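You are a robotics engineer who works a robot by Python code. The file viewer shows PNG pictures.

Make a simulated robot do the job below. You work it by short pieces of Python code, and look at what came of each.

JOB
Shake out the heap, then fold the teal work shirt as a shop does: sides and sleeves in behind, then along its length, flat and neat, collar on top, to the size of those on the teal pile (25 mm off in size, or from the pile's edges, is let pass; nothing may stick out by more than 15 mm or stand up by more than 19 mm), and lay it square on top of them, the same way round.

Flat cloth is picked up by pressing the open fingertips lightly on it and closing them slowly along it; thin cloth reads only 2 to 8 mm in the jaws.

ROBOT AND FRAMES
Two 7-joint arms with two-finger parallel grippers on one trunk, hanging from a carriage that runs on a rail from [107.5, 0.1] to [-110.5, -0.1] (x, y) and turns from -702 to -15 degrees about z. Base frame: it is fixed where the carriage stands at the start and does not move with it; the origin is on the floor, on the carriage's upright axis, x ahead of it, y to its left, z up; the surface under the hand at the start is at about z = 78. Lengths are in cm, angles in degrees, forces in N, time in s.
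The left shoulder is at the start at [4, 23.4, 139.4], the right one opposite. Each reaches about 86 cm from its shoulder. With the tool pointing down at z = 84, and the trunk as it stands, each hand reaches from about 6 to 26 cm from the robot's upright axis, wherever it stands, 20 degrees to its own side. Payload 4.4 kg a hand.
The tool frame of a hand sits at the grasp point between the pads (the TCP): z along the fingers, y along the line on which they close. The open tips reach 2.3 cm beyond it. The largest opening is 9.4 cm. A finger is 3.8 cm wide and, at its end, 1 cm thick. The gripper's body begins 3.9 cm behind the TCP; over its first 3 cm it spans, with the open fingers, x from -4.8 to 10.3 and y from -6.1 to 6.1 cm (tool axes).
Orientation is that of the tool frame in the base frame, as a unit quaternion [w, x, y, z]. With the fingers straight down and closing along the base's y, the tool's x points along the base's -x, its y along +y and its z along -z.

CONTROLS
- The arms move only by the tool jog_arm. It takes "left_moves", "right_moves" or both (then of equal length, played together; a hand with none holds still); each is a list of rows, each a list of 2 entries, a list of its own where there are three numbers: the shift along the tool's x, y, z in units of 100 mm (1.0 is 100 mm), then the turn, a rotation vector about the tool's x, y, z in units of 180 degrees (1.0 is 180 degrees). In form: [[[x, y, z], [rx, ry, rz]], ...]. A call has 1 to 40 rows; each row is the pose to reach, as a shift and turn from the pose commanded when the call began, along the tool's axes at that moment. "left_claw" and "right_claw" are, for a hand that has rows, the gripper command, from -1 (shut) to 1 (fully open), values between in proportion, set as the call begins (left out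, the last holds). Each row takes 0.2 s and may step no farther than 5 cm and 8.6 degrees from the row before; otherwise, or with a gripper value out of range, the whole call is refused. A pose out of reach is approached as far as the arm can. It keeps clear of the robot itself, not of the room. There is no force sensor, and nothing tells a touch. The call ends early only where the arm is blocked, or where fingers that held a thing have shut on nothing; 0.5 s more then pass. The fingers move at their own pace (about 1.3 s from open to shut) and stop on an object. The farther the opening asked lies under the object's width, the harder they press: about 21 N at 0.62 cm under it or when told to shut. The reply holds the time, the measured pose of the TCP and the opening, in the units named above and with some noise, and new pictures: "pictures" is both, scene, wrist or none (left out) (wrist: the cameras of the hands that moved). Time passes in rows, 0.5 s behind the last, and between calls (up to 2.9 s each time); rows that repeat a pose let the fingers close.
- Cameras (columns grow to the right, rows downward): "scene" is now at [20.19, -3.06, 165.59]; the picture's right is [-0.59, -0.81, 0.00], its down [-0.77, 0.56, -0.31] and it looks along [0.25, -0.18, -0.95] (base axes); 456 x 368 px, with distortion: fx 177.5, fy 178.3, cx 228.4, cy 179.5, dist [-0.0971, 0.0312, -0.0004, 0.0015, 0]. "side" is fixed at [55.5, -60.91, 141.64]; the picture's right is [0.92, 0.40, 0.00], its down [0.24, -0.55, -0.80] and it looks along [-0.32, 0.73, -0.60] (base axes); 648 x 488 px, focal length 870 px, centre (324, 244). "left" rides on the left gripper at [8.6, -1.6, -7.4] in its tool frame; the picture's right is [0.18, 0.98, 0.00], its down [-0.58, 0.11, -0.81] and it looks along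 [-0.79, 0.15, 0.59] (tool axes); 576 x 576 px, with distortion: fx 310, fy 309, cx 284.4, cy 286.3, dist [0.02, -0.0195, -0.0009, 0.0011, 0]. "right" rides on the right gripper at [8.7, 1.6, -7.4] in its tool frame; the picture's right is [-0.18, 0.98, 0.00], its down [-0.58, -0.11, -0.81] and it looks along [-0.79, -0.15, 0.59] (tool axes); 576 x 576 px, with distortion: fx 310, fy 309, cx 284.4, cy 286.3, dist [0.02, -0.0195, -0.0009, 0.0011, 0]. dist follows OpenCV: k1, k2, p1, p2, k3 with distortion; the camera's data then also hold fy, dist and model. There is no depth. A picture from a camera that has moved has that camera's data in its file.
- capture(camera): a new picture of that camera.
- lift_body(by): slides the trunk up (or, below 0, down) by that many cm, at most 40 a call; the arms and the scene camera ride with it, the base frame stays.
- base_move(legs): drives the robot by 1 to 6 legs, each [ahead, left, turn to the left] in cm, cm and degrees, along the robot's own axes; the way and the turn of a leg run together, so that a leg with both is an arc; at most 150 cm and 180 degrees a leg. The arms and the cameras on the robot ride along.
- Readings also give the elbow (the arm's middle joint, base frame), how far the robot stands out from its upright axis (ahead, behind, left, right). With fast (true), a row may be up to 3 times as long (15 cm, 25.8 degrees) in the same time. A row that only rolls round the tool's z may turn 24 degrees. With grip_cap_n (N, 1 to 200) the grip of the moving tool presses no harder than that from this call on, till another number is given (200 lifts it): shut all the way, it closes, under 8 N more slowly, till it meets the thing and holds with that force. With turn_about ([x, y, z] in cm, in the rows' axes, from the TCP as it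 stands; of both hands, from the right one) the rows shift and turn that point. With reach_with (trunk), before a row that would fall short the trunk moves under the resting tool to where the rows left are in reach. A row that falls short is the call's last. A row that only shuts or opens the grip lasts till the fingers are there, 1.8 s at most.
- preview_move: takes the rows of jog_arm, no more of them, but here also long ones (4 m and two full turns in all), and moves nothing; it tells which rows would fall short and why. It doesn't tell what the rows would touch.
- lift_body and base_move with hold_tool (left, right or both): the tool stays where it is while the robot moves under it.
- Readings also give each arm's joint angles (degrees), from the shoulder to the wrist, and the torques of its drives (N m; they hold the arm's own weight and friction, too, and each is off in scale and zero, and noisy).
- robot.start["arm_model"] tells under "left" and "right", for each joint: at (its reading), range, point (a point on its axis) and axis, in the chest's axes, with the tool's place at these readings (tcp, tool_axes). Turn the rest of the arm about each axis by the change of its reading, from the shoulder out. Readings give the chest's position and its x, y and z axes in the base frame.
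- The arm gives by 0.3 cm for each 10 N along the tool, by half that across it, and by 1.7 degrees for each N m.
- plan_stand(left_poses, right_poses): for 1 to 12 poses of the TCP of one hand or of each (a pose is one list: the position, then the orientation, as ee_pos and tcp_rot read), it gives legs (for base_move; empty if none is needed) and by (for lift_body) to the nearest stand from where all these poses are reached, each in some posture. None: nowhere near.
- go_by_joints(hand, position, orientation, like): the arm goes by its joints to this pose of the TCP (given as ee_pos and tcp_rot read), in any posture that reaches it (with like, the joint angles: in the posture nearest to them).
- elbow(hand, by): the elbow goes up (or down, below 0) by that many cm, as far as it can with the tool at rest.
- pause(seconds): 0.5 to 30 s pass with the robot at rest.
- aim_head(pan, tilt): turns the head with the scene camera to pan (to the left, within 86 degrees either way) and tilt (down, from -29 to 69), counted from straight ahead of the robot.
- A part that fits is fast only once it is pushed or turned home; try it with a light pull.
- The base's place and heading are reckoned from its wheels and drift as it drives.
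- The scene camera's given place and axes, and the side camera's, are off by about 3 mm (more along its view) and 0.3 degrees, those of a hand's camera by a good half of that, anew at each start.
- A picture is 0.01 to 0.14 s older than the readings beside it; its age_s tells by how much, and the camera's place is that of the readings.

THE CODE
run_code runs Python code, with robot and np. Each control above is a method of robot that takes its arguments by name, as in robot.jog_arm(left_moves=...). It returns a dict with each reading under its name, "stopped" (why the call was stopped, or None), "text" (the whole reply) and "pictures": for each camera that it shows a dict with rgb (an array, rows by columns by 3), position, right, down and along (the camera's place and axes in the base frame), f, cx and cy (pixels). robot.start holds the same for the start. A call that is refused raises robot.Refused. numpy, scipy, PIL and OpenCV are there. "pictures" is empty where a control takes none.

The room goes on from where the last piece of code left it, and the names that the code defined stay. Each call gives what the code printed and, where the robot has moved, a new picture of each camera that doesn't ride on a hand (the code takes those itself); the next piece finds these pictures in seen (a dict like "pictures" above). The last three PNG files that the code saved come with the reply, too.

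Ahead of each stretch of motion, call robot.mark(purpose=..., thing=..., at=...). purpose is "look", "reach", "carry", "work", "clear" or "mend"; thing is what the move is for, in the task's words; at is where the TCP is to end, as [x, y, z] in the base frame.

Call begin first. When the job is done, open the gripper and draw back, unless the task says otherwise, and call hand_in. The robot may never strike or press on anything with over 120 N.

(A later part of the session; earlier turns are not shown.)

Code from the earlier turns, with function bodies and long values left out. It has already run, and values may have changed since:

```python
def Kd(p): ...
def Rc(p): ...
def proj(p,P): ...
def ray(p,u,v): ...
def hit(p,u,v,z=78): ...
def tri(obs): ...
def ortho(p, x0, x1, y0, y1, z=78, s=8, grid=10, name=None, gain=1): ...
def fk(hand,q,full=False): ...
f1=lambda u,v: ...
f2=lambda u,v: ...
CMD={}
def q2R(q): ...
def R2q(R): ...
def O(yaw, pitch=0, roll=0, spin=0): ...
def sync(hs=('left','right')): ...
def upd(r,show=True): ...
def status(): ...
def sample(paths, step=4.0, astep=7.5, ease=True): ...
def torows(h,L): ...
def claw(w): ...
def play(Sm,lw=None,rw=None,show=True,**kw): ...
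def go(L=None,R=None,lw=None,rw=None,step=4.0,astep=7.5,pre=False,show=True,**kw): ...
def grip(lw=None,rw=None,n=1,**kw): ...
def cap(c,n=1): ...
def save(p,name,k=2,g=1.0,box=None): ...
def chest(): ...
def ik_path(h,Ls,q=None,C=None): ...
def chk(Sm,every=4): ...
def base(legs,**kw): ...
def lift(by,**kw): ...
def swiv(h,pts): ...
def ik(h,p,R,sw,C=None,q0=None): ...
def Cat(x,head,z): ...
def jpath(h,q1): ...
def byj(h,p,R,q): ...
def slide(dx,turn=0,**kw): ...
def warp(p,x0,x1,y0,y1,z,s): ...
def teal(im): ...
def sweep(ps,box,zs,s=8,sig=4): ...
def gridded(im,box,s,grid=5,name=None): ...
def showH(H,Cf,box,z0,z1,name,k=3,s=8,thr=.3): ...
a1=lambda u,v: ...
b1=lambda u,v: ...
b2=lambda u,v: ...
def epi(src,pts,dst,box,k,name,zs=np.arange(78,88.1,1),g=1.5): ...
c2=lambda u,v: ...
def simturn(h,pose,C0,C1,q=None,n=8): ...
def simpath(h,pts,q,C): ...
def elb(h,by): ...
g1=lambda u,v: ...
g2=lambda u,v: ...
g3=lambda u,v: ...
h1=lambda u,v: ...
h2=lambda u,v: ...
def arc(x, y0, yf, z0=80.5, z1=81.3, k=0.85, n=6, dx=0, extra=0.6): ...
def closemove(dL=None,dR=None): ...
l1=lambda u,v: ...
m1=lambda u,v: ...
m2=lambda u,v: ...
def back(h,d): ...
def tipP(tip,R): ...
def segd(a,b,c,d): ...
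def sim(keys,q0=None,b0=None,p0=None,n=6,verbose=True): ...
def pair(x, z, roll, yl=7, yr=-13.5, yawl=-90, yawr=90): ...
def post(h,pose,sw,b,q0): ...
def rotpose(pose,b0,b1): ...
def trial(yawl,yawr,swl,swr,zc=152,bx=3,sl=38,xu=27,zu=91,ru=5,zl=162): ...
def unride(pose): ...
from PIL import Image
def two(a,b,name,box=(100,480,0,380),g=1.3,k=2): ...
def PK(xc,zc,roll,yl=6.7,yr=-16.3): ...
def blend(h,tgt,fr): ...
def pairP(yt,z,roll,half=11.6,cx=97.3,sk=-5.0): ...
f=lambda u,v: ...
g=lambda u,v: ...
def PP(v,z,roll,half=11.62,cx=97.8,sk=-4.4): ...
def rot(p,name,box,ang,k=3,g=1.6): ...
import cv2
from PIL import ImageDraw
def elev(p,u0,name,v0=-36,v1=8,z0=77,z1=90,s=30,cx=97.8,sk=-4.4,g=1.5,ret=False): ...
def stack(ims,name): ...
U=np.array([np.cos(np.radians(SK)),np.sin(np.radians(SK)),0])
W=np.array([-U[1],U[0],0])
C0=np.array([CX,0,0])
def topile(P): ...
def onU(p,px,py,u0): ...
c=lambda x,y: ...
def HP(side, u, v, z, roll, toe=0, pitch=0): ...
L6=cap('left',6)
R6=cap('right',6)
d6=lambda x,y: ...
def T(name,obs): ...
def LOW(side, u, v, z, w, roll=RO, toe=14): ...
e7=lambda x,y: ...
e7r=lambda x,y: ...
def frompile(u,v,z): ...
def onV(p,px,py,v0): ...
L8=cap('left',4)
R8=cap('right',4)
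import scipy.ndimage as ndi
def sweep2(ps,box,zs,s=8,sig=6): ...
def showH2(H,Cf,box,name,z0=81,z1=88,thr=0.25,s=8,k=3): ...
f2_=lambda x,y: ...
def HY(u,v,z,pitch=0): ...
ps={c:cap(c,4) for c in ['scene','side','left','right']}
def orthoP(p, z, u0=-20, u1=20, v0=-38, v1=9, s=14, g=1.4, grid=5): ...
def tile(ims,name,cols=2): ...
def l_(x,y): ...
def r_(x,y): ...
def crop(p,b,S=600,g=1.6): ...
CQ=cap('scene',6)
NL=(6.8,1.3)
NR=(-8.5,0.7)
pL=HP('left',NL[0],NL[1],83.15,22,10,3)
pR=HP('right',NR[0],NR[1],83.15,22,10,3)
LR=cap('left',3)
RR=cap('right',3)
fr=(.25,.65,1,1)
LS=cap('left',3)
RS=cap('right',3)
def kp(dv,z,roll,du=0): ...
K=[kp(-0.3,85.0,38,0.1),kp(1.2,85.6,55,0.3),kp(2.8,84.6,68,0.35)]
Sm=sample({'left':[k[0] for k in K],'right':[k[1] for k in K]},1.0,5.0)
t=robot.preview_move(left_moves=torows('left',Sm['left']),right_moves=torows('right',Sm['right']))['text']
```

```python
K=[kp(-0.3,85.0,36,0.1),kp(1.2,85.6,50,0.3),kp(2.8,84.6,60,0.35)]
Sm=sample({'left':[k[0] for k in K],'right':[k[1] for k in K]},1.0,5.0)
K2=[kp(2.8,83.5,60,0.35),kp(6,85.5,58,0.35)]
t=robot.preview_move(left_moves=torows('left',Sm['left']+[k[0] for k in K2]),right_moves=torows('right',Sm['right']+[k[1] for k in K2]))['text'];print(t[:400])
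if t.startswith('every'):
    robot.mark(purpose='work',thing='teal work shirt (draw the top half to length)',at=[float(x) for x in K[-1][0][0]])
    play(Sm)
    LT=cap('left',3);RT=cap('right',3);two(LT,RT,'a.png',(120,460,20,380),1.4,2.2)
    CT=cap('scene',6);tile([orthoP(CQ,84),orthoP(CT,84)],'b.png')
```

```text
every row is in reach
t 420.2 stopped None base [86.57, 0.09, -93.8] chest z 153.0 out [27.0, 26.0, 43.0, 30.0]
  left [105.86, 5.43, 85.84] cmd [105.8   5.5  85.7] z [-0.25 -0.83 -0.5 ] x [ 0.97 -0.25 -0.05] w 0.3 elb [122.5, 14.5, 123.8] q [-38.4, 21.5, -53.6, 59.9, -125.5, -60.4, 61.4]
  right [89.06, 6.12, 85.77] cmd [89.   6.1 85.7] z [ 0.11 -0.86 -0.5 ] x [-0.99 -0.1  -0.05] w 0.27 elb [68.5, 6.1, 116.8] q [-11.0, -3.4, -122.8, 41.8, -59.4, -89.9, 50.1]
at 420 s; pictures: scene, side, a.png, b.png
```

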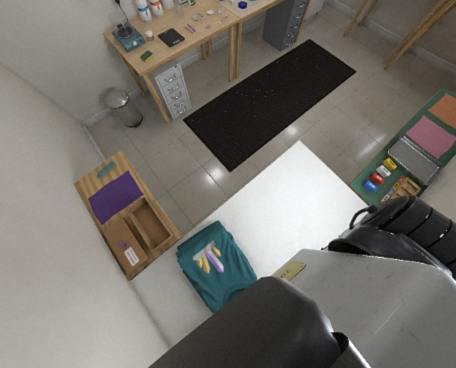

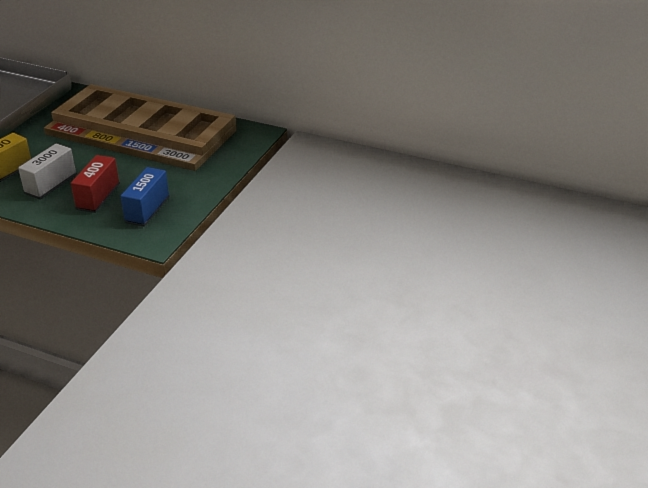

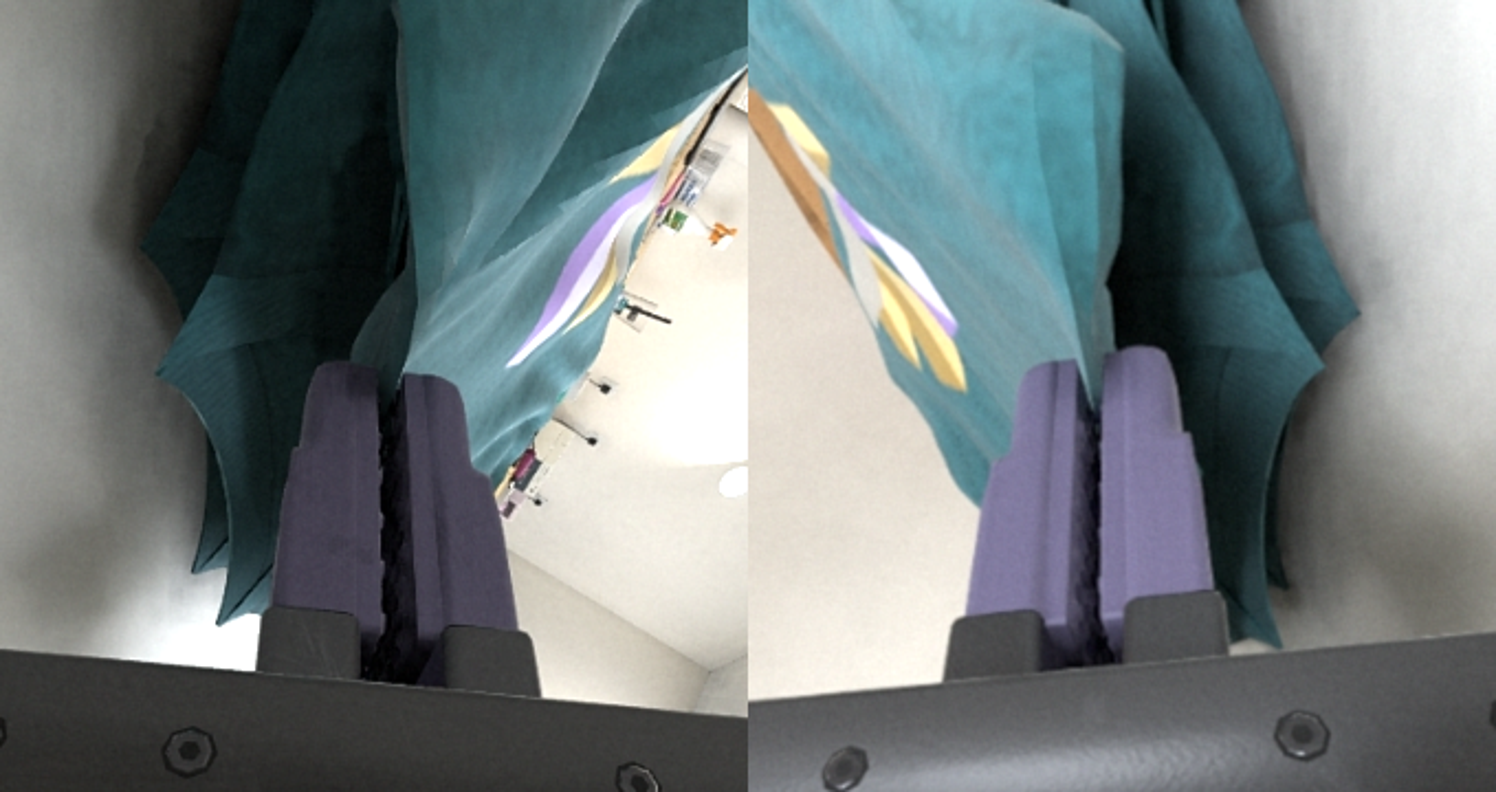

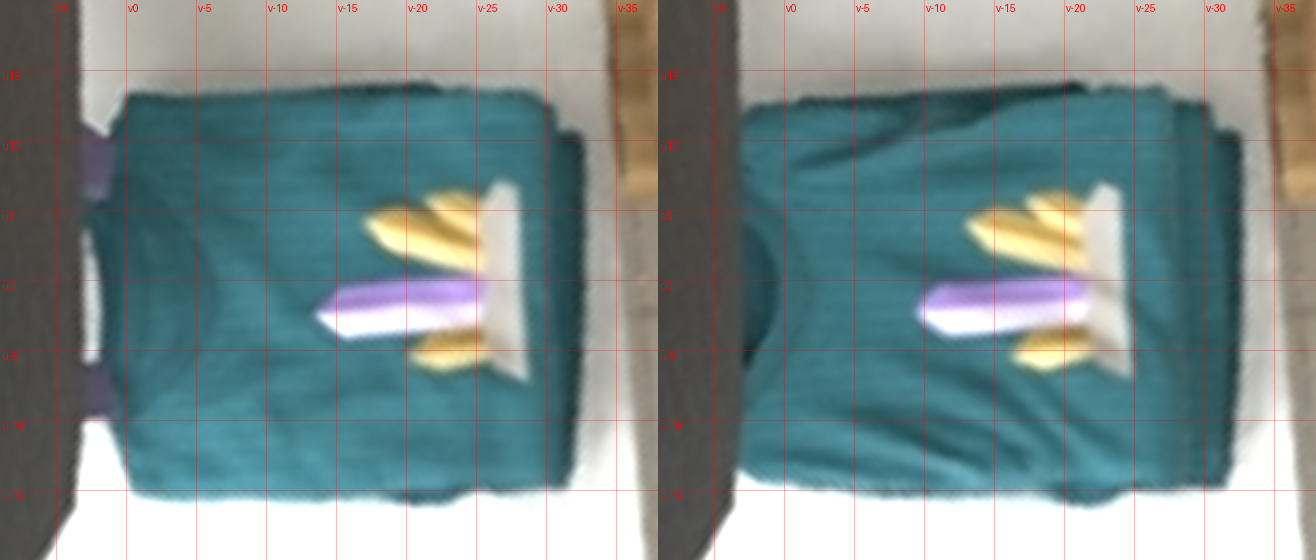

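```python
k=kp(2.9,83.55,60,0.35)
go(L=[k[0]],R=[k[1]],step=0.6,show=False)
robot.mark(purpose='clear',thing='teal work shirt (collar points)',at=[float(x) for x in kp(6.3,86.5,56,0.35)[0][0]])
grip(1.7,1.7,show=False)
bl=(back('left',3.2),CMD['left'][1]);br=(back('right',3.2),CMD['right'][1])
go(L=[bl,HP('left',7.2,6.5,88.5,40,10,3)],R=[br,HP('right',-8.5,6.0,88.5,40,10,3)],step=1.8,astep=6)
LU=cap('left',4);RU=cap('right',4);two(LU,RU,'a.png',(120,460,20,380),1.4,2.2)
CU=cap('scene',6);tile([orthoP(CQ,84),orthoP(CU,84)],'b.png')
```

```text
t 424.3 stopped None base [86.57, 0.09, -93.8] chest z 153.06 out [27.0, 30.0, 46.0, 33.0]
  left [105.98, 7.4, 90.33] cmd [105.9   7.3  90.3] z [-0.2  -0.61 -0.77] x [ 0.97 -0.25 -0.05] w 1.67 elb [126.2, 19.7, 130.6] q [-53.3, 26.2, -40.9, 86.8, -105.4, -35.1, 33.9]
  right [89.62, 8.03, 90.27] cmd [89.5  8.1 90.3] z [ 0.1  -0.64 -0.77] x [-0.99 -0.09 -0.05] w 1.67 elb [61.8, 4.0, 116.0] q [-7.3, 6.7, -118.0, 73.5, -47.7, -87.1, 30.6]
at 424 s; pictures: scene, side, a.png, b.png
```

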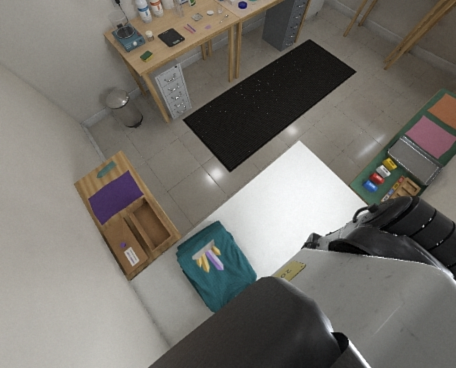

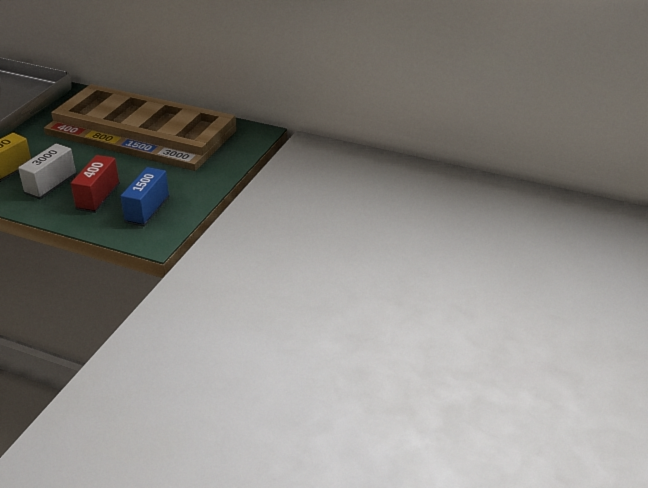

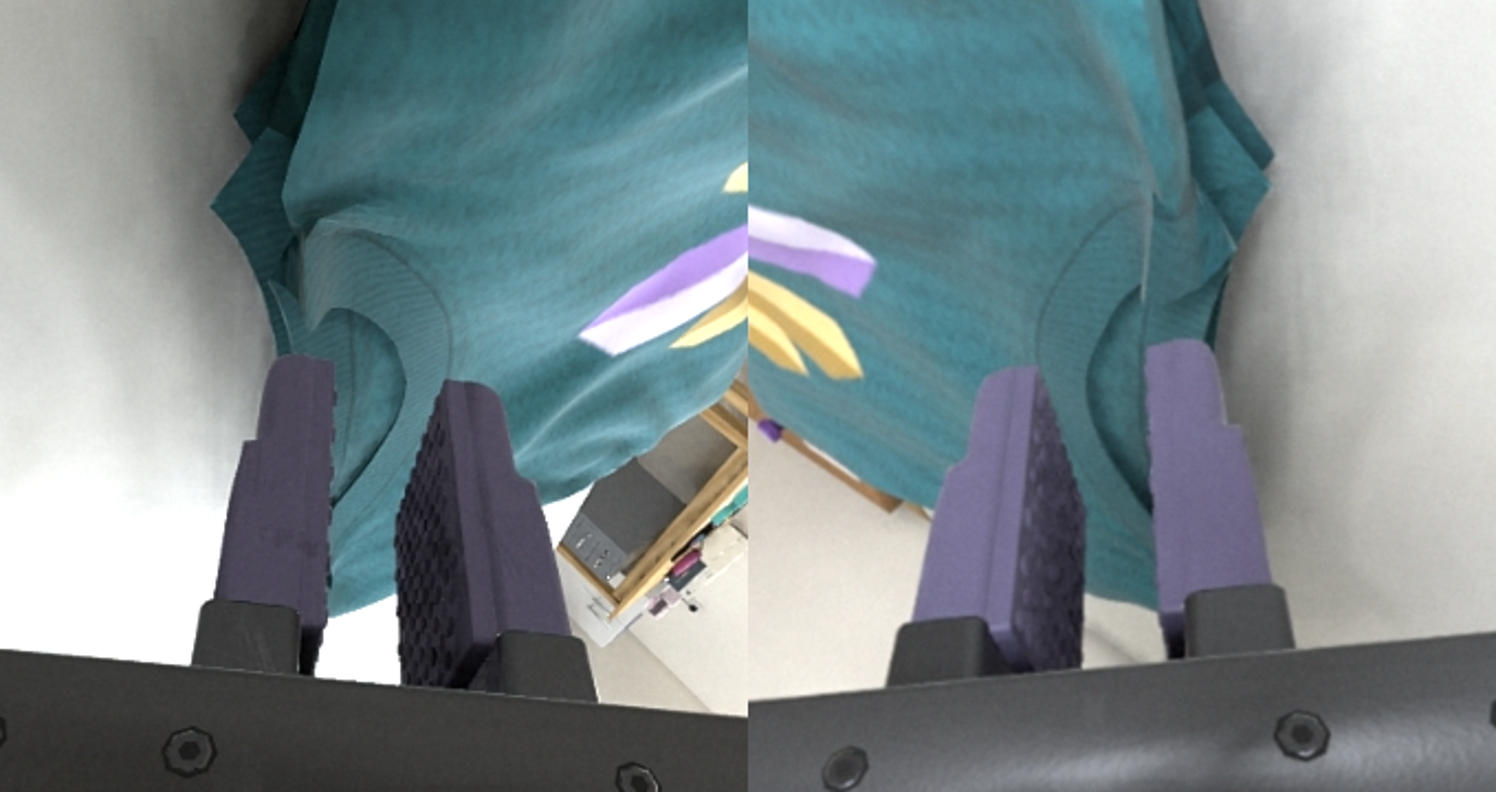

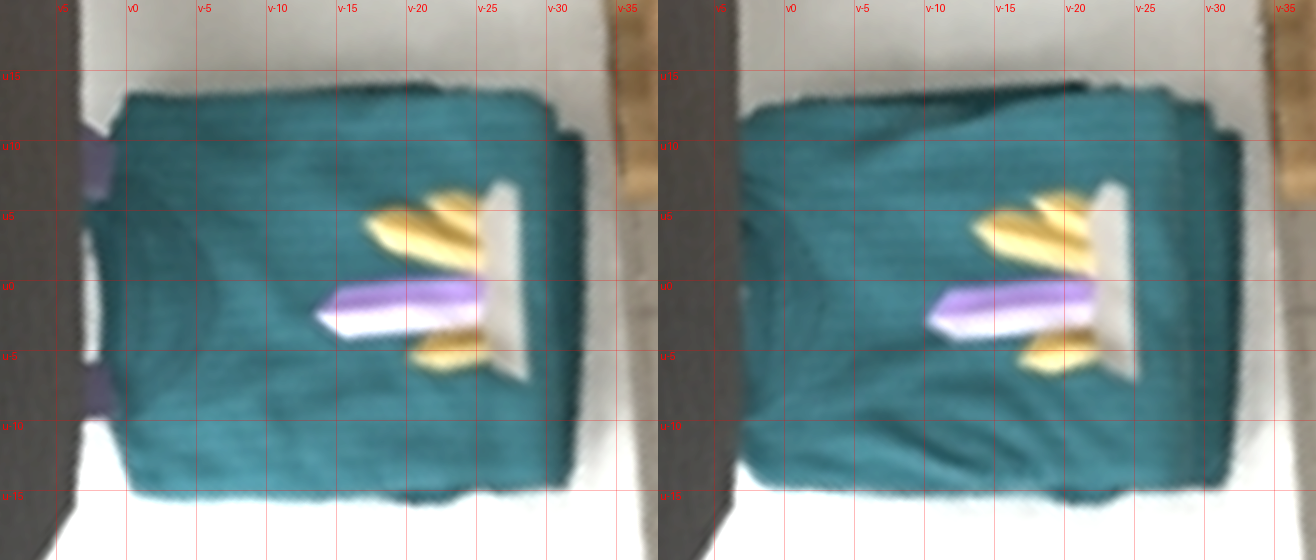

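```python
def l_(x,y,p=None): return (p or LU,x/2.2+120-.27,y/2.2+20-.27)
def r_(x,y,p=None): return (p or RU,(x-748)/2.2+120-.27,y/2.2+20-.27)
T('front band low',[l_(406,385),r_(1086,380)])
T('print tip',[l_(580,334),r_(877,263)])
for z in (82.2,83,84.5): print(z,topile(hit(*l_(272,283),z)),topile(hit(*l_(310,330),z)),topile(hit(*r_(1236,255),z)),topile(hit(*r_(1146,303),z)))
print('box',[np.round(hit(ps['left'],x,y,85),1) for x,y in((367,172),(520,195),(385,195))])
for bx,hd in ((86.57,-93.8),(82,-93.8),(86.57,-105),(84,-110)):
    print('base',bx,hd)
    keys=[dict(n='a',L=HP('left',7,2,91,22,10,3),R=HP('right',-8.5,2,91,22,10,3)),
      dict(n='b',L=HP('left',6.5,-14,93,0,-5,0),R=HP('right',-8.5,-14,93,0,3,0),b=[bx,hd,153]),
      dict(n='hov',L=HP('left',6.5,-27,89,-22,-10,0),R=HP('right',-8.5,-27,89,-25,0,0)),
      dict(n='pinch',L=HP('left',6.5,-27,83.2,-25,-10,0),R=HP('right',-8.5,-27,83.2,-25,0,0)),
      dict(n='pull',L=HP('left',6.5,-31.5,85,-25,-10,0),R=HP('right',-8.5,-31.5,85,-25,0,0))]
    sim(keys)
```

```text
front band low [-0.8 -1.  82.4] [0.18 0.18]
print tip [ -2.3 -10.1  83.3] [0.17 0.17]
82.2 [ 5.6  4.2 82.2] [ 3.5  3.  82.2] [-7.8  4.6 82.2] [-5.2  1.9 82.2]
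83 [ 6.3  4.7 83. ] [ 4.4  3.6 83. ] [-8.5  5.1 83. ] [-6.1  2.5 83. ]
84.5 [ 7.8  5.7 84.5] [ 6.1  4.7 84.5] [-9.8  6.  84.5] [-7.7  3.7 84.5]
box [array([103.1, -38.4,  85. ]), array([116.3, -39.2,  85. ]), array([105., -40.,  85.])]
base 86.57 -93.8
a        d  16 |l err0.0 E[129, 18, 131] ymax22 xmax129 m8(q1) q[-53, 30, -38, 107, -43, -36, -25] |r err0.0 E[58, 0, 116] ymax3 xmax61 m29(q6) q[-1, 13, -111, 93, -28, -84, 15]
b        d  15 |l err0.0 E[126, 6, 121] ymax16 xmax129 m18(q1) q[-27, 28, -37, 115, 4, -78, -41] |r err0.0 E[56, -11, 117] ymax-2 xmax57 m29(q6) q[14, 14, -92, 100, 13, -86, -2]
hov      d  15 |l err0.0 E[119, -8, 117] ymax4 xmax125 m21(q6) q[-1, 18, -32, 86, 29, -94, -52] |r err0.0 E[61, -19, 119] ymax-12 xmax61 m29(q2) q[25, 6, -77, 68, 51, -82, -29]
pinch    d  15 |l err0.0 E[117, -10, 116] ymax-8 xmax119 m23(q6) q[3, 14, -33, 70, 29, -86, -57] |r err0.0 E[65, -19, 119] ymax-19 xmax65 m23(q2) q[24, 0, -78, 50, 51, -73, -38]
pull     d  15 |l err0.0 E[116, -14, 117] ymax-11 xmax117 m26(q6) q[8, 13, -32, 67, 30, -89, -58] |r err0.0 E[66, -21, 121] ymax-19 xmax66 m21(q2) q[28, -2, -76, 46, 53, -75, -41]
base 82 -93.8
a        d  16 |l err0.0 E[129, 18, 131] ymax22 xmax129 m8(q1) q[-53, 30, -38, 107, -43, -36, -25] |r err0.0 E[58, 0, 116] ymax3 xmax61 m29(q6) q[-1, 13, -111, 93, -28, -84, 15]
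b        d  15 |l err0.0 E[126, 5, 124] ymax16 xmax129 m17(q1) q[-28, 35, -36, 116, 8, -73, -40] |r err0.0 E[56, -10, 116] ymax-2 xmax57 m28(q6) q[12, 7, -91, 94, 12, -87, -3]
hov      d  15 |l err0.0 E[119, -9, 118] ymax3 xmax125 m24(q6) q[-1, 25, -34, 87, 35, -91, -52] |r err0.0 E[61, -19, 119] ymax-12 xmax61 m22(q2) q[24, -1, -75, 61, 47, -82, -30]
pinch    d  15 |l err0.0 E[116, -11, 117] ymax-9 xmax119 m25(q6) q[3, 20, -35, 71, 35, -84, -58] |r err0.0 E[66, -19, 120] ymax-18 xmax66 m14(q2) q[24, -9, -75, 40, 48, -72, -39]
pull     d  15 |l err0.0 E[115, -14, 118] ymax-11 xmax116 m28(q6) q[8, 19, -35, 68, 36, -87, -59] |r err0.0 E[67, -21, 122] ymax-19 xmax67 m12(q2) q[28, -11, -73, 35, 50, -74, -43]
base 86.57 -105
a        d  16 |l err0.0 E[129, 18, 131] ymax22 xmax129 m8(q1) q[-53, 30, -38, 107, -43, -36, -25] |r err0.0 E[58, 0, 116] ymax3 xmax61 m29(q6) q[-1, 13, -111, 93, -28, -84, 15]
b        d  15 |l err0.0 E[128, 2, 124] ymax16 xmax130 m16(q1) q[-35, 29, -32, 117, 2, -73, -33] |r err0.0 E[57, -6, 117] ymax-1 xmax57 m29(q6) q[16, 10, -95, 97, 15, -86, -9]
hov      d  15 |l err0.0 E[122, -11, 118] ymax0 xmax128 m26(q6) q[-9, 24, -27, 92, 33, -89, -45] |r err0.0 E[64, -16, 120] ymax-8 xmax64 m20(q2) q[27, -3, -81, 59, 49, -83, -36]
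pinch    d  15 |l err0.0 E[119, -13, 117] ymax-11 xmax122 m27(q6) q[-5, 20, -28, 76, 34, -82, -51] |r err0.0 E[69, -16, 121] ymax-16 xmax69 m11(q2) q[26, -12, -81, 36, 49, -73, -47]
pull     d  15 |l err0.0 E[119, -16, 117] ymax-13 xmax119 m29(q6) q[0, 20, -28, 75, 36, -86, -52] |r err0.0 E[71, -19, 123] ymax-16 xmax71 m7(q2) q[30, -16, -79, 28, 52, -73, -52]
base 84 -110
a        d  16 |l err0.0 E[129, 18, 131] ymax22 xmax129 m8(q1) q[-53, 30, -38, 107, -43, -36, -25] |r err0.0 E[58, 0, 116] ymax3 xmax61 m29(q6) q[-1, 13, -111, 93, -28, -84, 15]
b        d  15 |l err0.0 E[129, -1, 126] ymax15 xmax129 m16(q1) q[-40, 33, -30, 118, 3, -68, -27] |r err0.0 E[57, -5, 117] ymax-1 xmax57 m28(q2) q[15, 5, -97, 93, 15, -86, -13]
hov      d  15 |l err0.0 E[123, -13, 121] ymax-3 xmax128 m28(q4) q[-14, 31, -26, 95, 39, -83, -42] |r err0.0 E[65, -14, 121] ymax-6 xmax65 m11(q2) q[26, -12, -81, 50, 46, -83, -40]
pinch    d  15 |l err0.0 E[120, -15, 119] ymax-14 xmax123 m33(q6) q[-9, 27, -28, 79, 40, -78, -49] |r err0.3 E[72, -16, 123] ymax-15 xmax72 m0(q2) q[27, -23, -88, 20, 54, -68, -53]
pull     d  15 |l err0.0 E[119, -18, 119] ymax-15 xmax120 m33(q6) q[-4, 27, -27, 78, 42, -82, -50] |r err1.3 E[71, -18, 125] ymax-16 xmax72 m0(q2) q[31, -23, -90, 21, 59, -69, -53]
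at 424 s; pictures: none, as the robot has not moved
```

```python
two(L6,R6,'a.png',(120,460,20,380),1.4,2.2)
tile([crop(LU,(205,315,60,190),g=2),crop(RU,(250,360,60,190))],'b.png')
two(L8,R8,'c.png',(120,460,20,380),1.4,2.2)
```

```text
at 424 s; pictures: a.png, b.png, c.png
```

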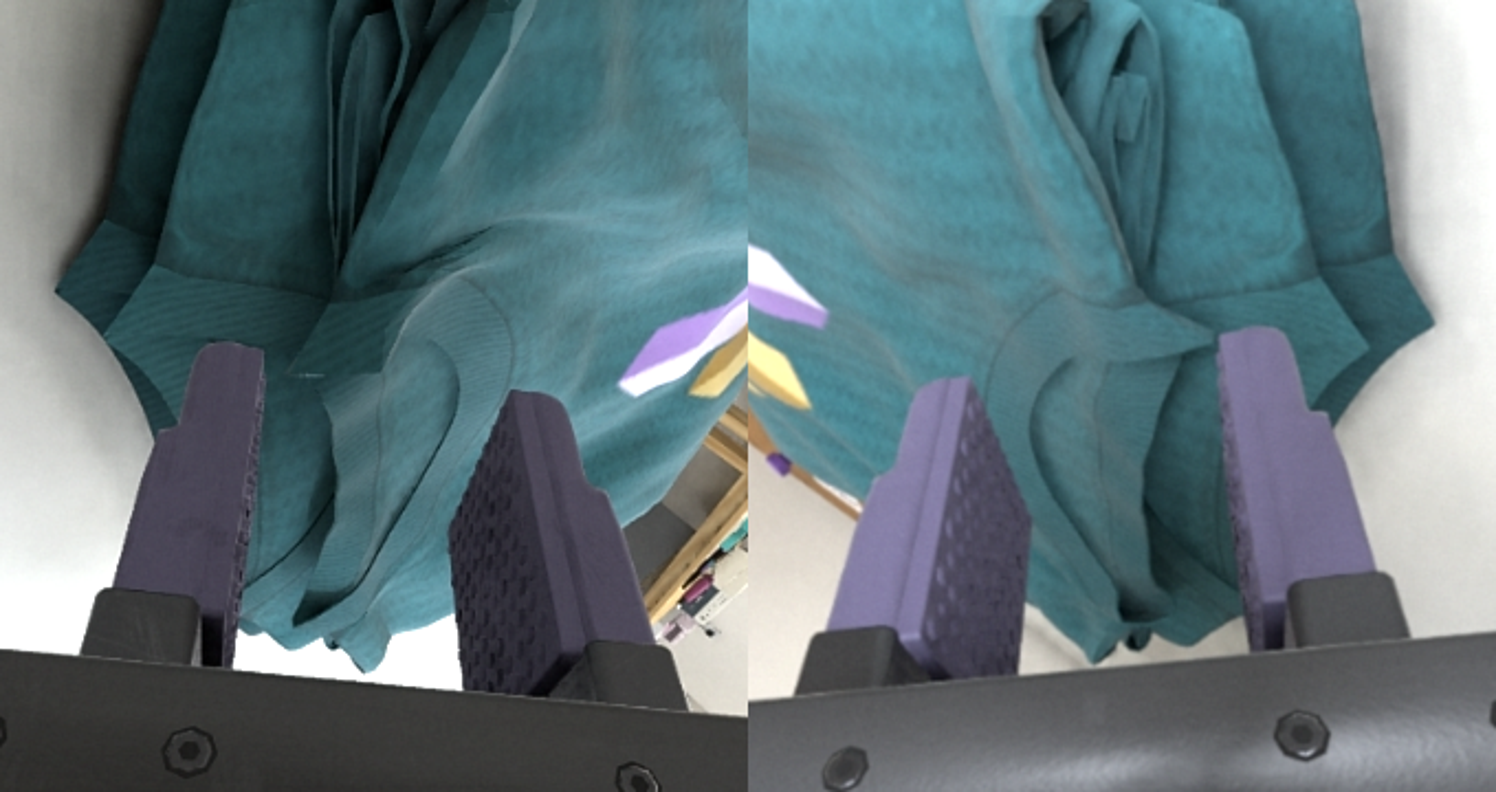

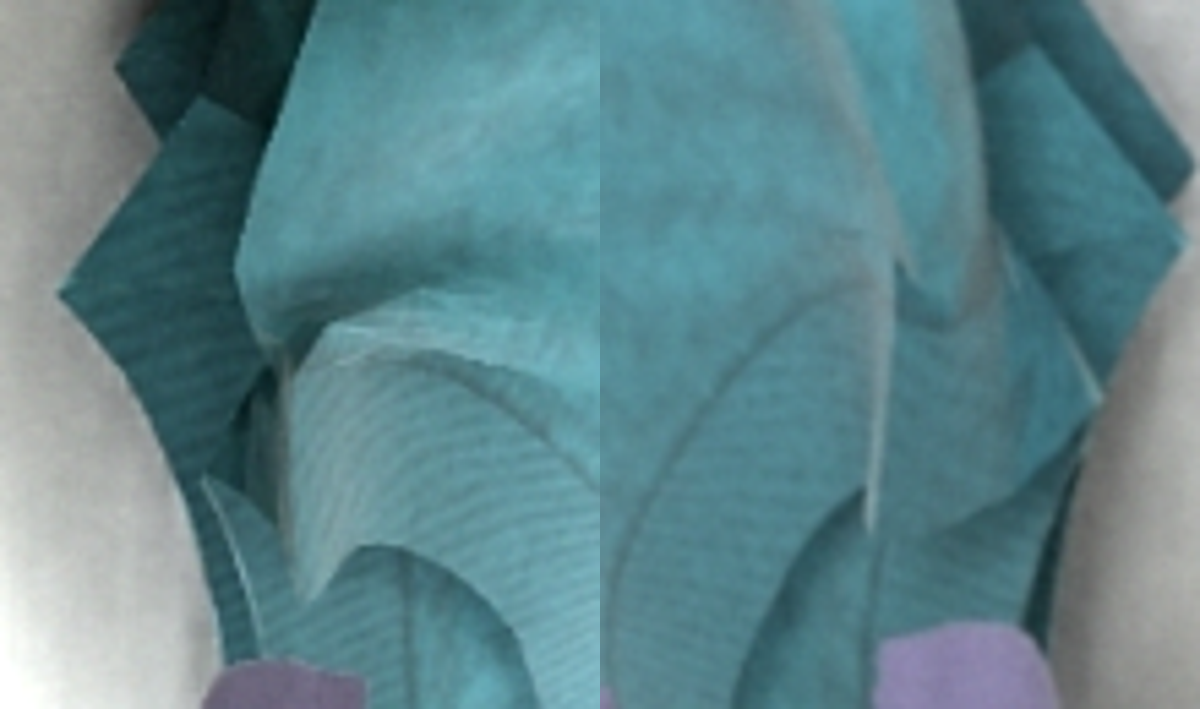

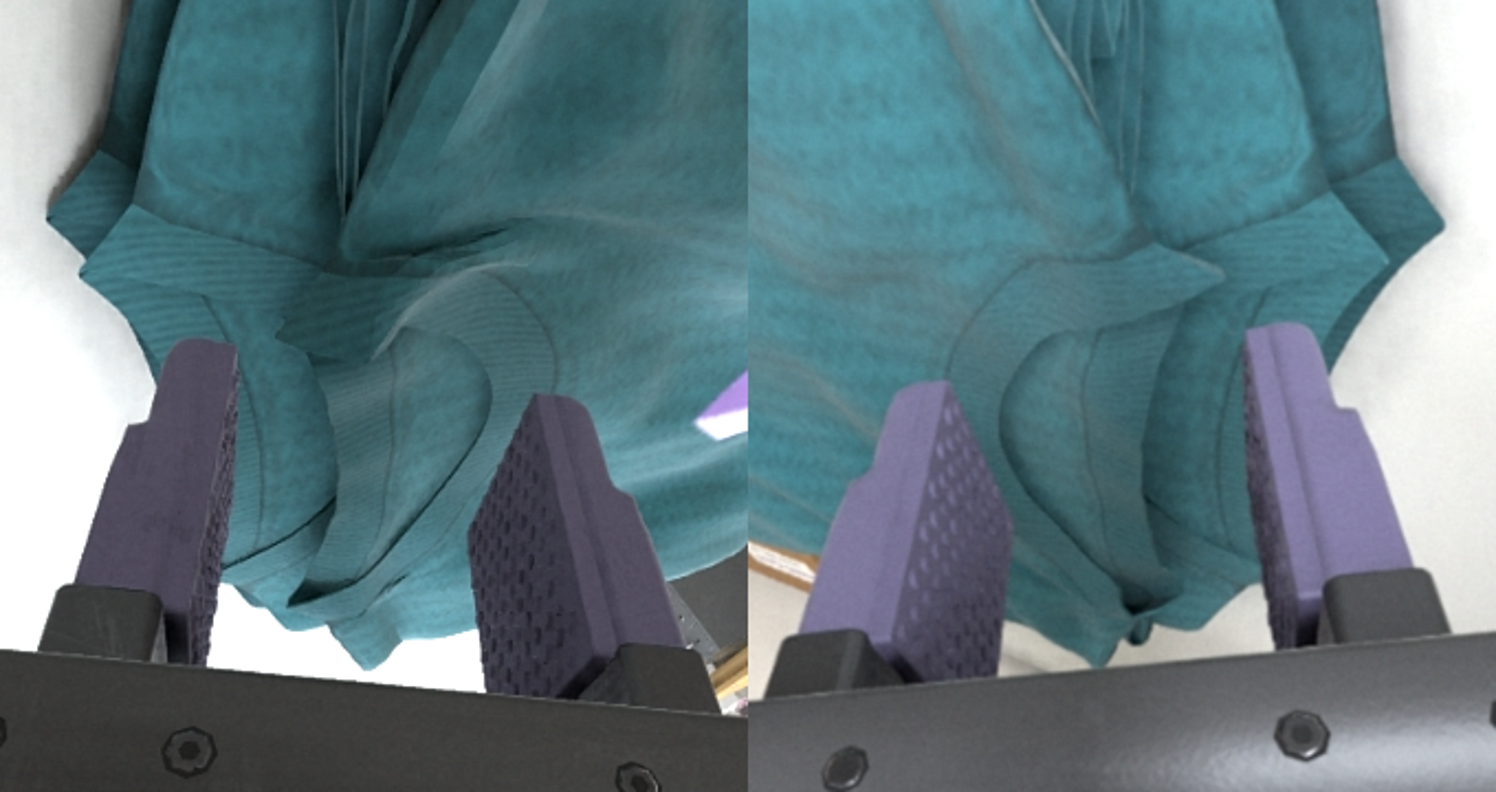

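```python
Lh=HP('left',6.5,-27,89,-20,-5,-3);Rh=HP('right',-8.5,-27,89,-20,0,0)
robot.mark(purpose='reach',thing='teal work shirt (fold end)',at=[float(x) for x in Lh[0]])
Lp=[HP('left',7.5,-2,91,22,5,3),HP('left',9,-13,92.5,2,-3,2)];Rp=[HP('right',-9.5,-2,91,22,6,3),HP('right',-11,-13,92.5,2,3,2)]
Sm=sample({'left':Lp,'right':Rp},3.5,7)
o=ik_path('left',Sm['left']);print([round(float(x[1][0]),1) for x in o])
assert max(x[1][0] for x in o)<129.6
play(Sm,lw=4.4,rw=4.4)
LV=cap('left',4);RV=cap('right',4);two(LV,RV,'a.png',(0,576,0,340),1.5,1.35)
```

```text
[125.7, 124.6, 127.4, 129.1, 129.9, 130.2, 130.0, 129.8]
Traceback (most recent call last):
  File "code189", line 6, in <module>
    assert max(x[1][0] for x in o)<129.6
           ^^^^^^^^^^^^^^^^^^^^^^^^^^^^^
AssertionError
at 424 s; pictures: none, as the robot has not moved
```

```python
Lp=[HP('left',6.3,-3,90.3,20,3,0),HP('left',6.5,-13,91,2,-6,-3)];Rp=[HP('right',-9.5,-3,90.5,20,6,2),HP('right',-10,-13,91,2,3,0)]
Sm=sample({'left':Lp,'right':Rp},3.5,7)
o=ik_path('left',Sm['left']);print([round(float(x[1][0]),1) for x in o])
assert max(x[1][0] for x in o)<129.3
play(Sm,lw=4.4,rw=4.4)
LV=cap('left',4);RV=cap('right',4);two(LV,RV,'a.png',(0,576,0,340),1.5,1.35)
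```

```text
[125.3, 123.4, 125.1, 125.9, 125.9, 125.3, 124.2, 123.6]
t 426.4 stopped None base [86.57, 0.09, -93.8] chest z 152.92 out [27.0, 19.0, 45.0, 37.0]
  left [103.25, -13.32, 93.36] cmd [103.2 -13.4  93.3] z [ 0.06 -0.03 -1.  ] x [1.   0.02 0.06] w 4.41 elb [124.2, 8.5, 121.2] q [-29.3, 23.8, -35.5, 111.7, -3.4, -75.8, -42.1]
  right [86.9, -12.08, 93.3] cmd [ 86.8 -12.1  93.3] z [-0.   -0.03 -1.  ] x [-1.    0.02 -0.  ] w 4.37 elb [55.1, -10.3, 117.0] q [13.6, 16.0, -94.6, 98.8, 10.6, -82.1, 0.5]
at 426 s; pictures: scene, side, a.png
```

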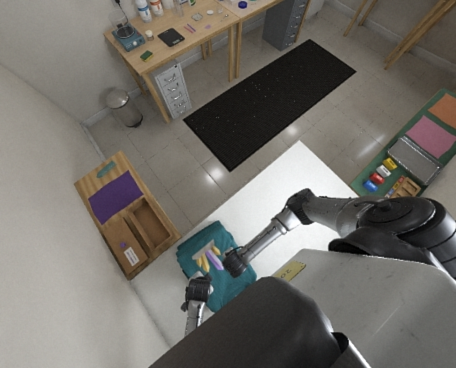

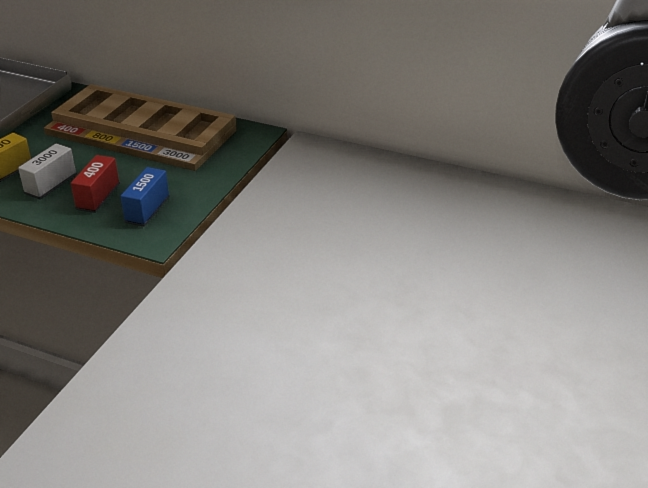

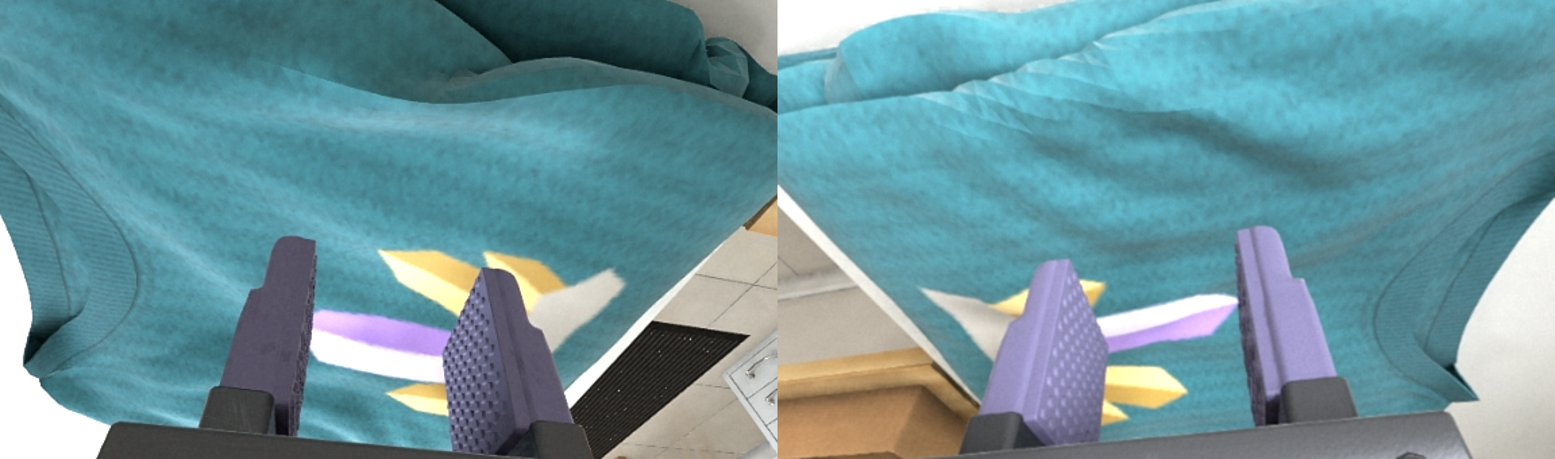

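```python
Lp=[HP('left',6.5,-21,90.3,-10,-6,-3),HP('left',6.8,-27,88.5,-18,-3,-3)];Rp=[HP('right',-9.3,-21,90.3,-10,1,0),HP('right',-8.5,-27,88.5,-18,0,0)]
Sm=sample({'left':Lp,'right':Rp},3.5,7)
play(Sm)
LW=cap('left',4);RW=cap('right',4);two(LW,RW,'a.png',(0,576,0,340),1.5,1.35)
tile([orthoP(LV,84,s=14),orthoP(RV,84,s=14),orthoP(LW,84,s=14),orthoP(RW,84,s=14)],'b.png')
```

```text
t 428.1 stopped None base [86.57, 0.09, -93.8] chest z 152.93 out [38.0, 9.0, 40.0, 33.0]
  left [102.38, -28.09, 90.7] cmd [102.4 -28.1  90.7] z [ 0.06  0.31 -0.95] x [ 1.   -0.03  0.06] w 4.41 elb [118.6, -7.3, 116.4] q [-2.2, 16.4, -32.6, 87.4, 20.2, -93.7, -56.6]
  right [87.17, -27.03, 90.72] cmd [ 87.2 -27.   90.7] z [ 0.02  0.31 -0.95] x [-1.    0.08  0.  ] w 4.37 elb [60.1, -18.6, 119.2] q [25.1, 7.5, -80.4, 72.1, 44.9, -78.2, -24.1]
at 428 s; pictures: scene, side, a.png, b.png
```

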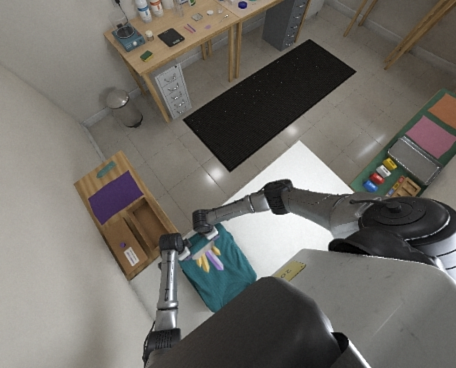

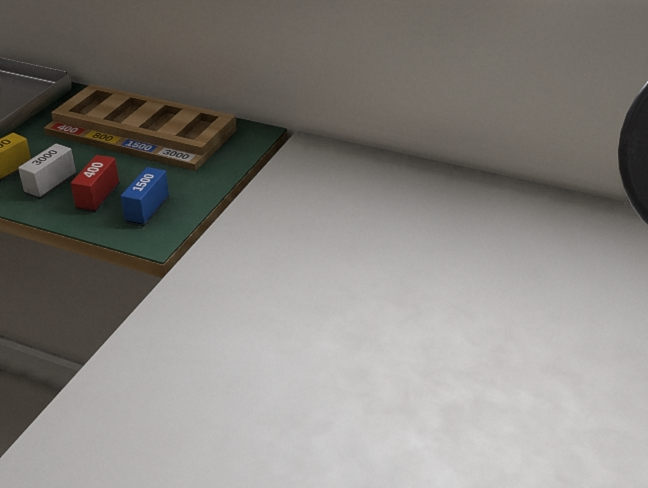

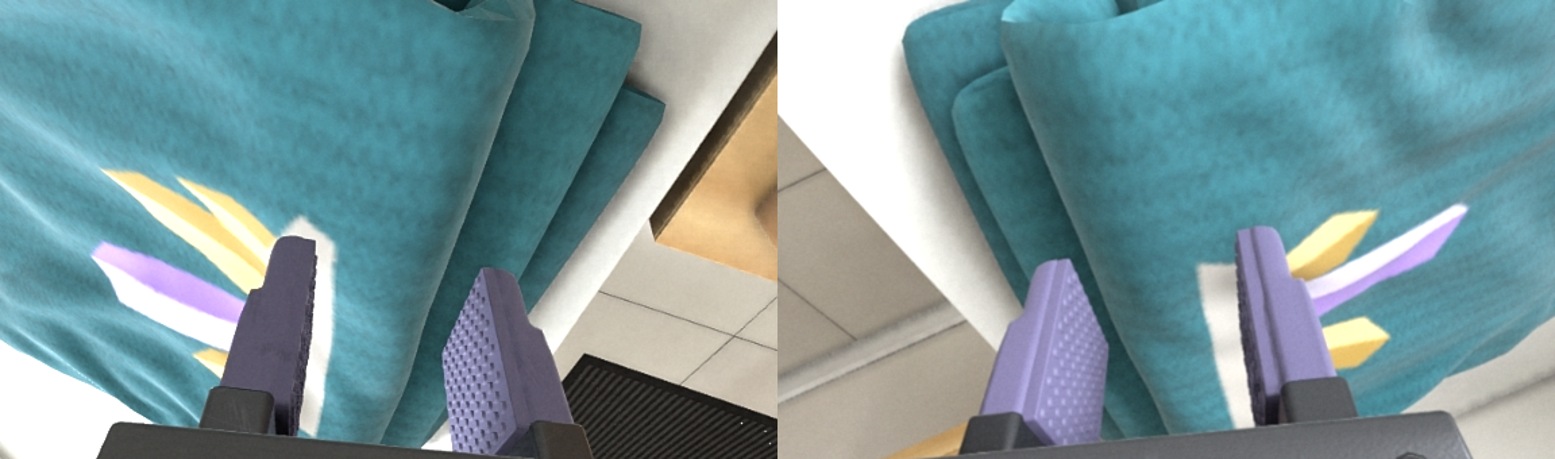

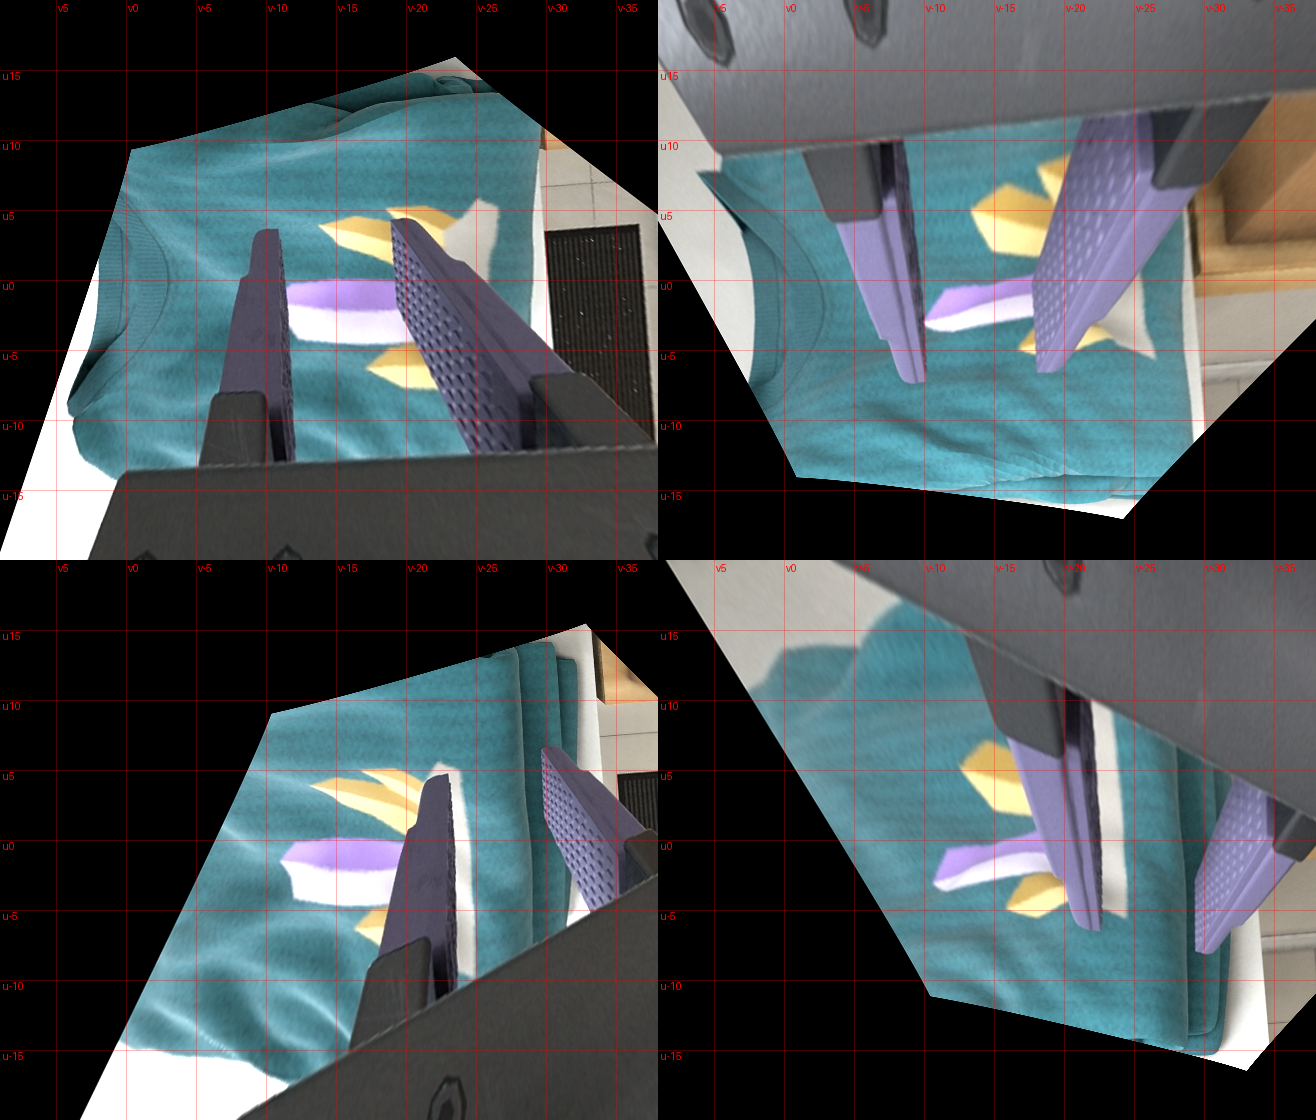

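```python
def sweepP(ps,u0,u1,v0,v1,zs,s=8,sig=6,masks=None):
    Uu,Vv=np.meshgrid(np.arange(u1,u0,-1/s),np.arange(v1,v0,-1/s),indexing='ij')
    pre=[]
    for k,p in enumerate(ps):
        a=p['rgb'].astype(np.float32);g=np.log(a.mean(2)+8)
        teal=(a[...,1]>a[...,0]*1.15)&(a[...,2]<a[...,1]*1.22)
        yel=(a[...,0]>a[...,2]*1.15)&(a.max(2)>110)
        m=ndi.binary_opening(ndi.binary_fill_holes(ndi.binary_closing(teal,iterations=2,border_value=1)),iterations=1).astype(np.float32)
        pre.append((g,m))
    Cs=[]
    for z in zs:
        P=C0+Uu[...,None]*U+Vv[...,None]*W+np.array([0,0,z]);G=[];M=[]
        for p,(g,m) in zip(ps,pre):
            uv=np.nan_to_num(proj(p,P),nan=-50).astype(np.float32)
            w=cv2.remap(g,uv[...,0],uv[...,1],cv2.INTER_LINEAR,borderMode=cv2.BORDER_REPLICATE);mm=cv2.remap(m,uv[...,0],uv[...,1],cv2.INTER_LINEAR)
            w=ndi.gaussian_filter(w,0.7)-ndi.gaussian_filter(w,3.5);w=w/np.sqrt(ndi.gaussian_filter(w*w,4)+1e-5)
            G.append(w*mm);M.append(mm)
        num=0;den=0
        for i in range(len(ps)):
            for j in range(i):
                num=num+ndi.gaussian_filter(G[i]*G[j],sig);den=den+ndi.gaussian_filter(M[i]*M[j],sig)
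        Cs.append(num/np.maximum(den,0.5))
    Cs=np.array(Cs);return np.array(zs)[Cs.argmax(0)],Cs.max(0)
def showP(H,Cf,u0,u1,v0,v1,name,z0=81,z1=88,thr=0.22,s=8,k=3):
    c=cv2.applyColorMap(np.clip((H-z0)/(z1-z0)*255,0,255).astype(np.uint8),cv2.COLORMAP_TURBO)[...,::-1].copy();c[Cf<thr]=40
    im=Image.fromarray(c).resize((c.shape[1]*k,c.shape[0]*k),Image.NEAREST);d=ImageDraw.Draw(im)
    for i in range(8,H.shape[0],16):
        for j in range(8,H.shape[1],16):
            if Cf[i,j]>thr: d.text((j*k-10,i*k-5),f'{H[i,j]:.1f}',fill=(0,0,0))
    for u in range(int(np.ceil(u0/5))*5,int(u1),5): d.text((0,(u1-u)*s*k-5),f'u{u}',fill=(255,255,255))
    for v in range(int(np.ceil(v0/5))*5,int(v1),5): d.text(((v1-v)*s*k-8,0),f'v{v}',fill=(255,255,255))
    im.save(name)
bx=(-17,17,-35,8)
H,Cf=sweepP([LV,RV,LW,RW],*bx,np.arange(80,89,0.15));showP(H,Cf,*bx,'a.png')
```

```text
at 428 s; pictures: a.png
```

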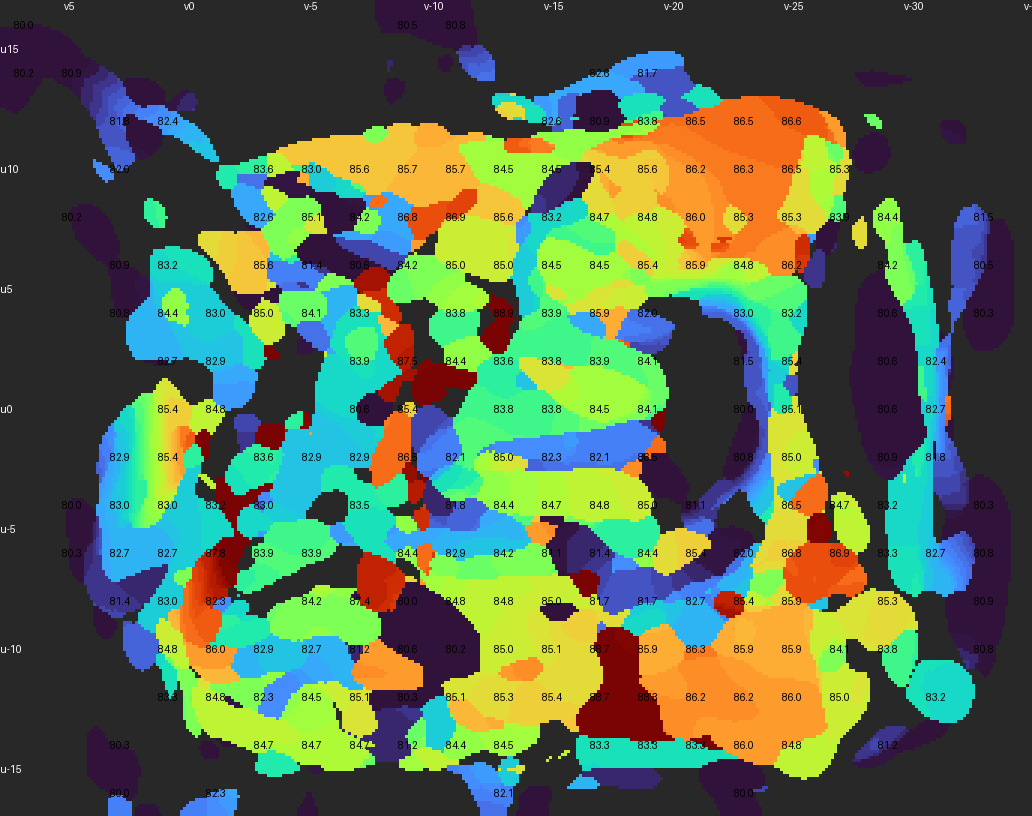

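```python
FL=(7.0,-27.9);FR=(-8.7,-28.3)
def fp(dv,z,roll=-22): return HP('left',FL[0],FL[1]+dv,z,roll,-2,-2),HP('right',FR[0],FR[1]+dv,z,roll,0,0)
K=[fp(-0.8,87.3,-21),fp(-0.45,85.3),fp(0,82.92)]
robot.mark(purpose='reach',thing='teal work shirt (fold end)',at=[float(x) for x in K[-1][0][0]])
go(L=[k[0] for k in K],R=[k[1] for k in K],lw=2.8,rw=2.8,step=1.0)
LX=cap('left',3);RX=cap('right',3);two(LX,RX,'a.png',(120,460,20,380),1.4,2.2)
```

```text
t 430.3 stopped None base [86.57, 0.09, -93.8] chest z 152.93 out [41.0, 9.0, 38.0, 30.0]
  left [102.6, -29.2, 85.05] cmd [102.5 -29.2  85.1] z [ 0.05  0.38 -0.93] x [ 1.   -0.04  0.04] w 2.81 elb [116.0, -10.7, 116.2] q [3.4, 12.7, -33.4, 69.2, 22.6, -86.2, -62.6]
  right [86.92, -28.48, 85.12] cmd [ 86.9 -28.4  85.1] z [ 0.03  0.38 -0.93] x [-1.    0.08 -0.  ] w 2.77 elb [65.0, -19.0, 119.3] q [25.2, -0.1, -78.5, 49.7, 49.9, -70.9, -37.3]
at 430 s; pictures: scene, side, a.png
```

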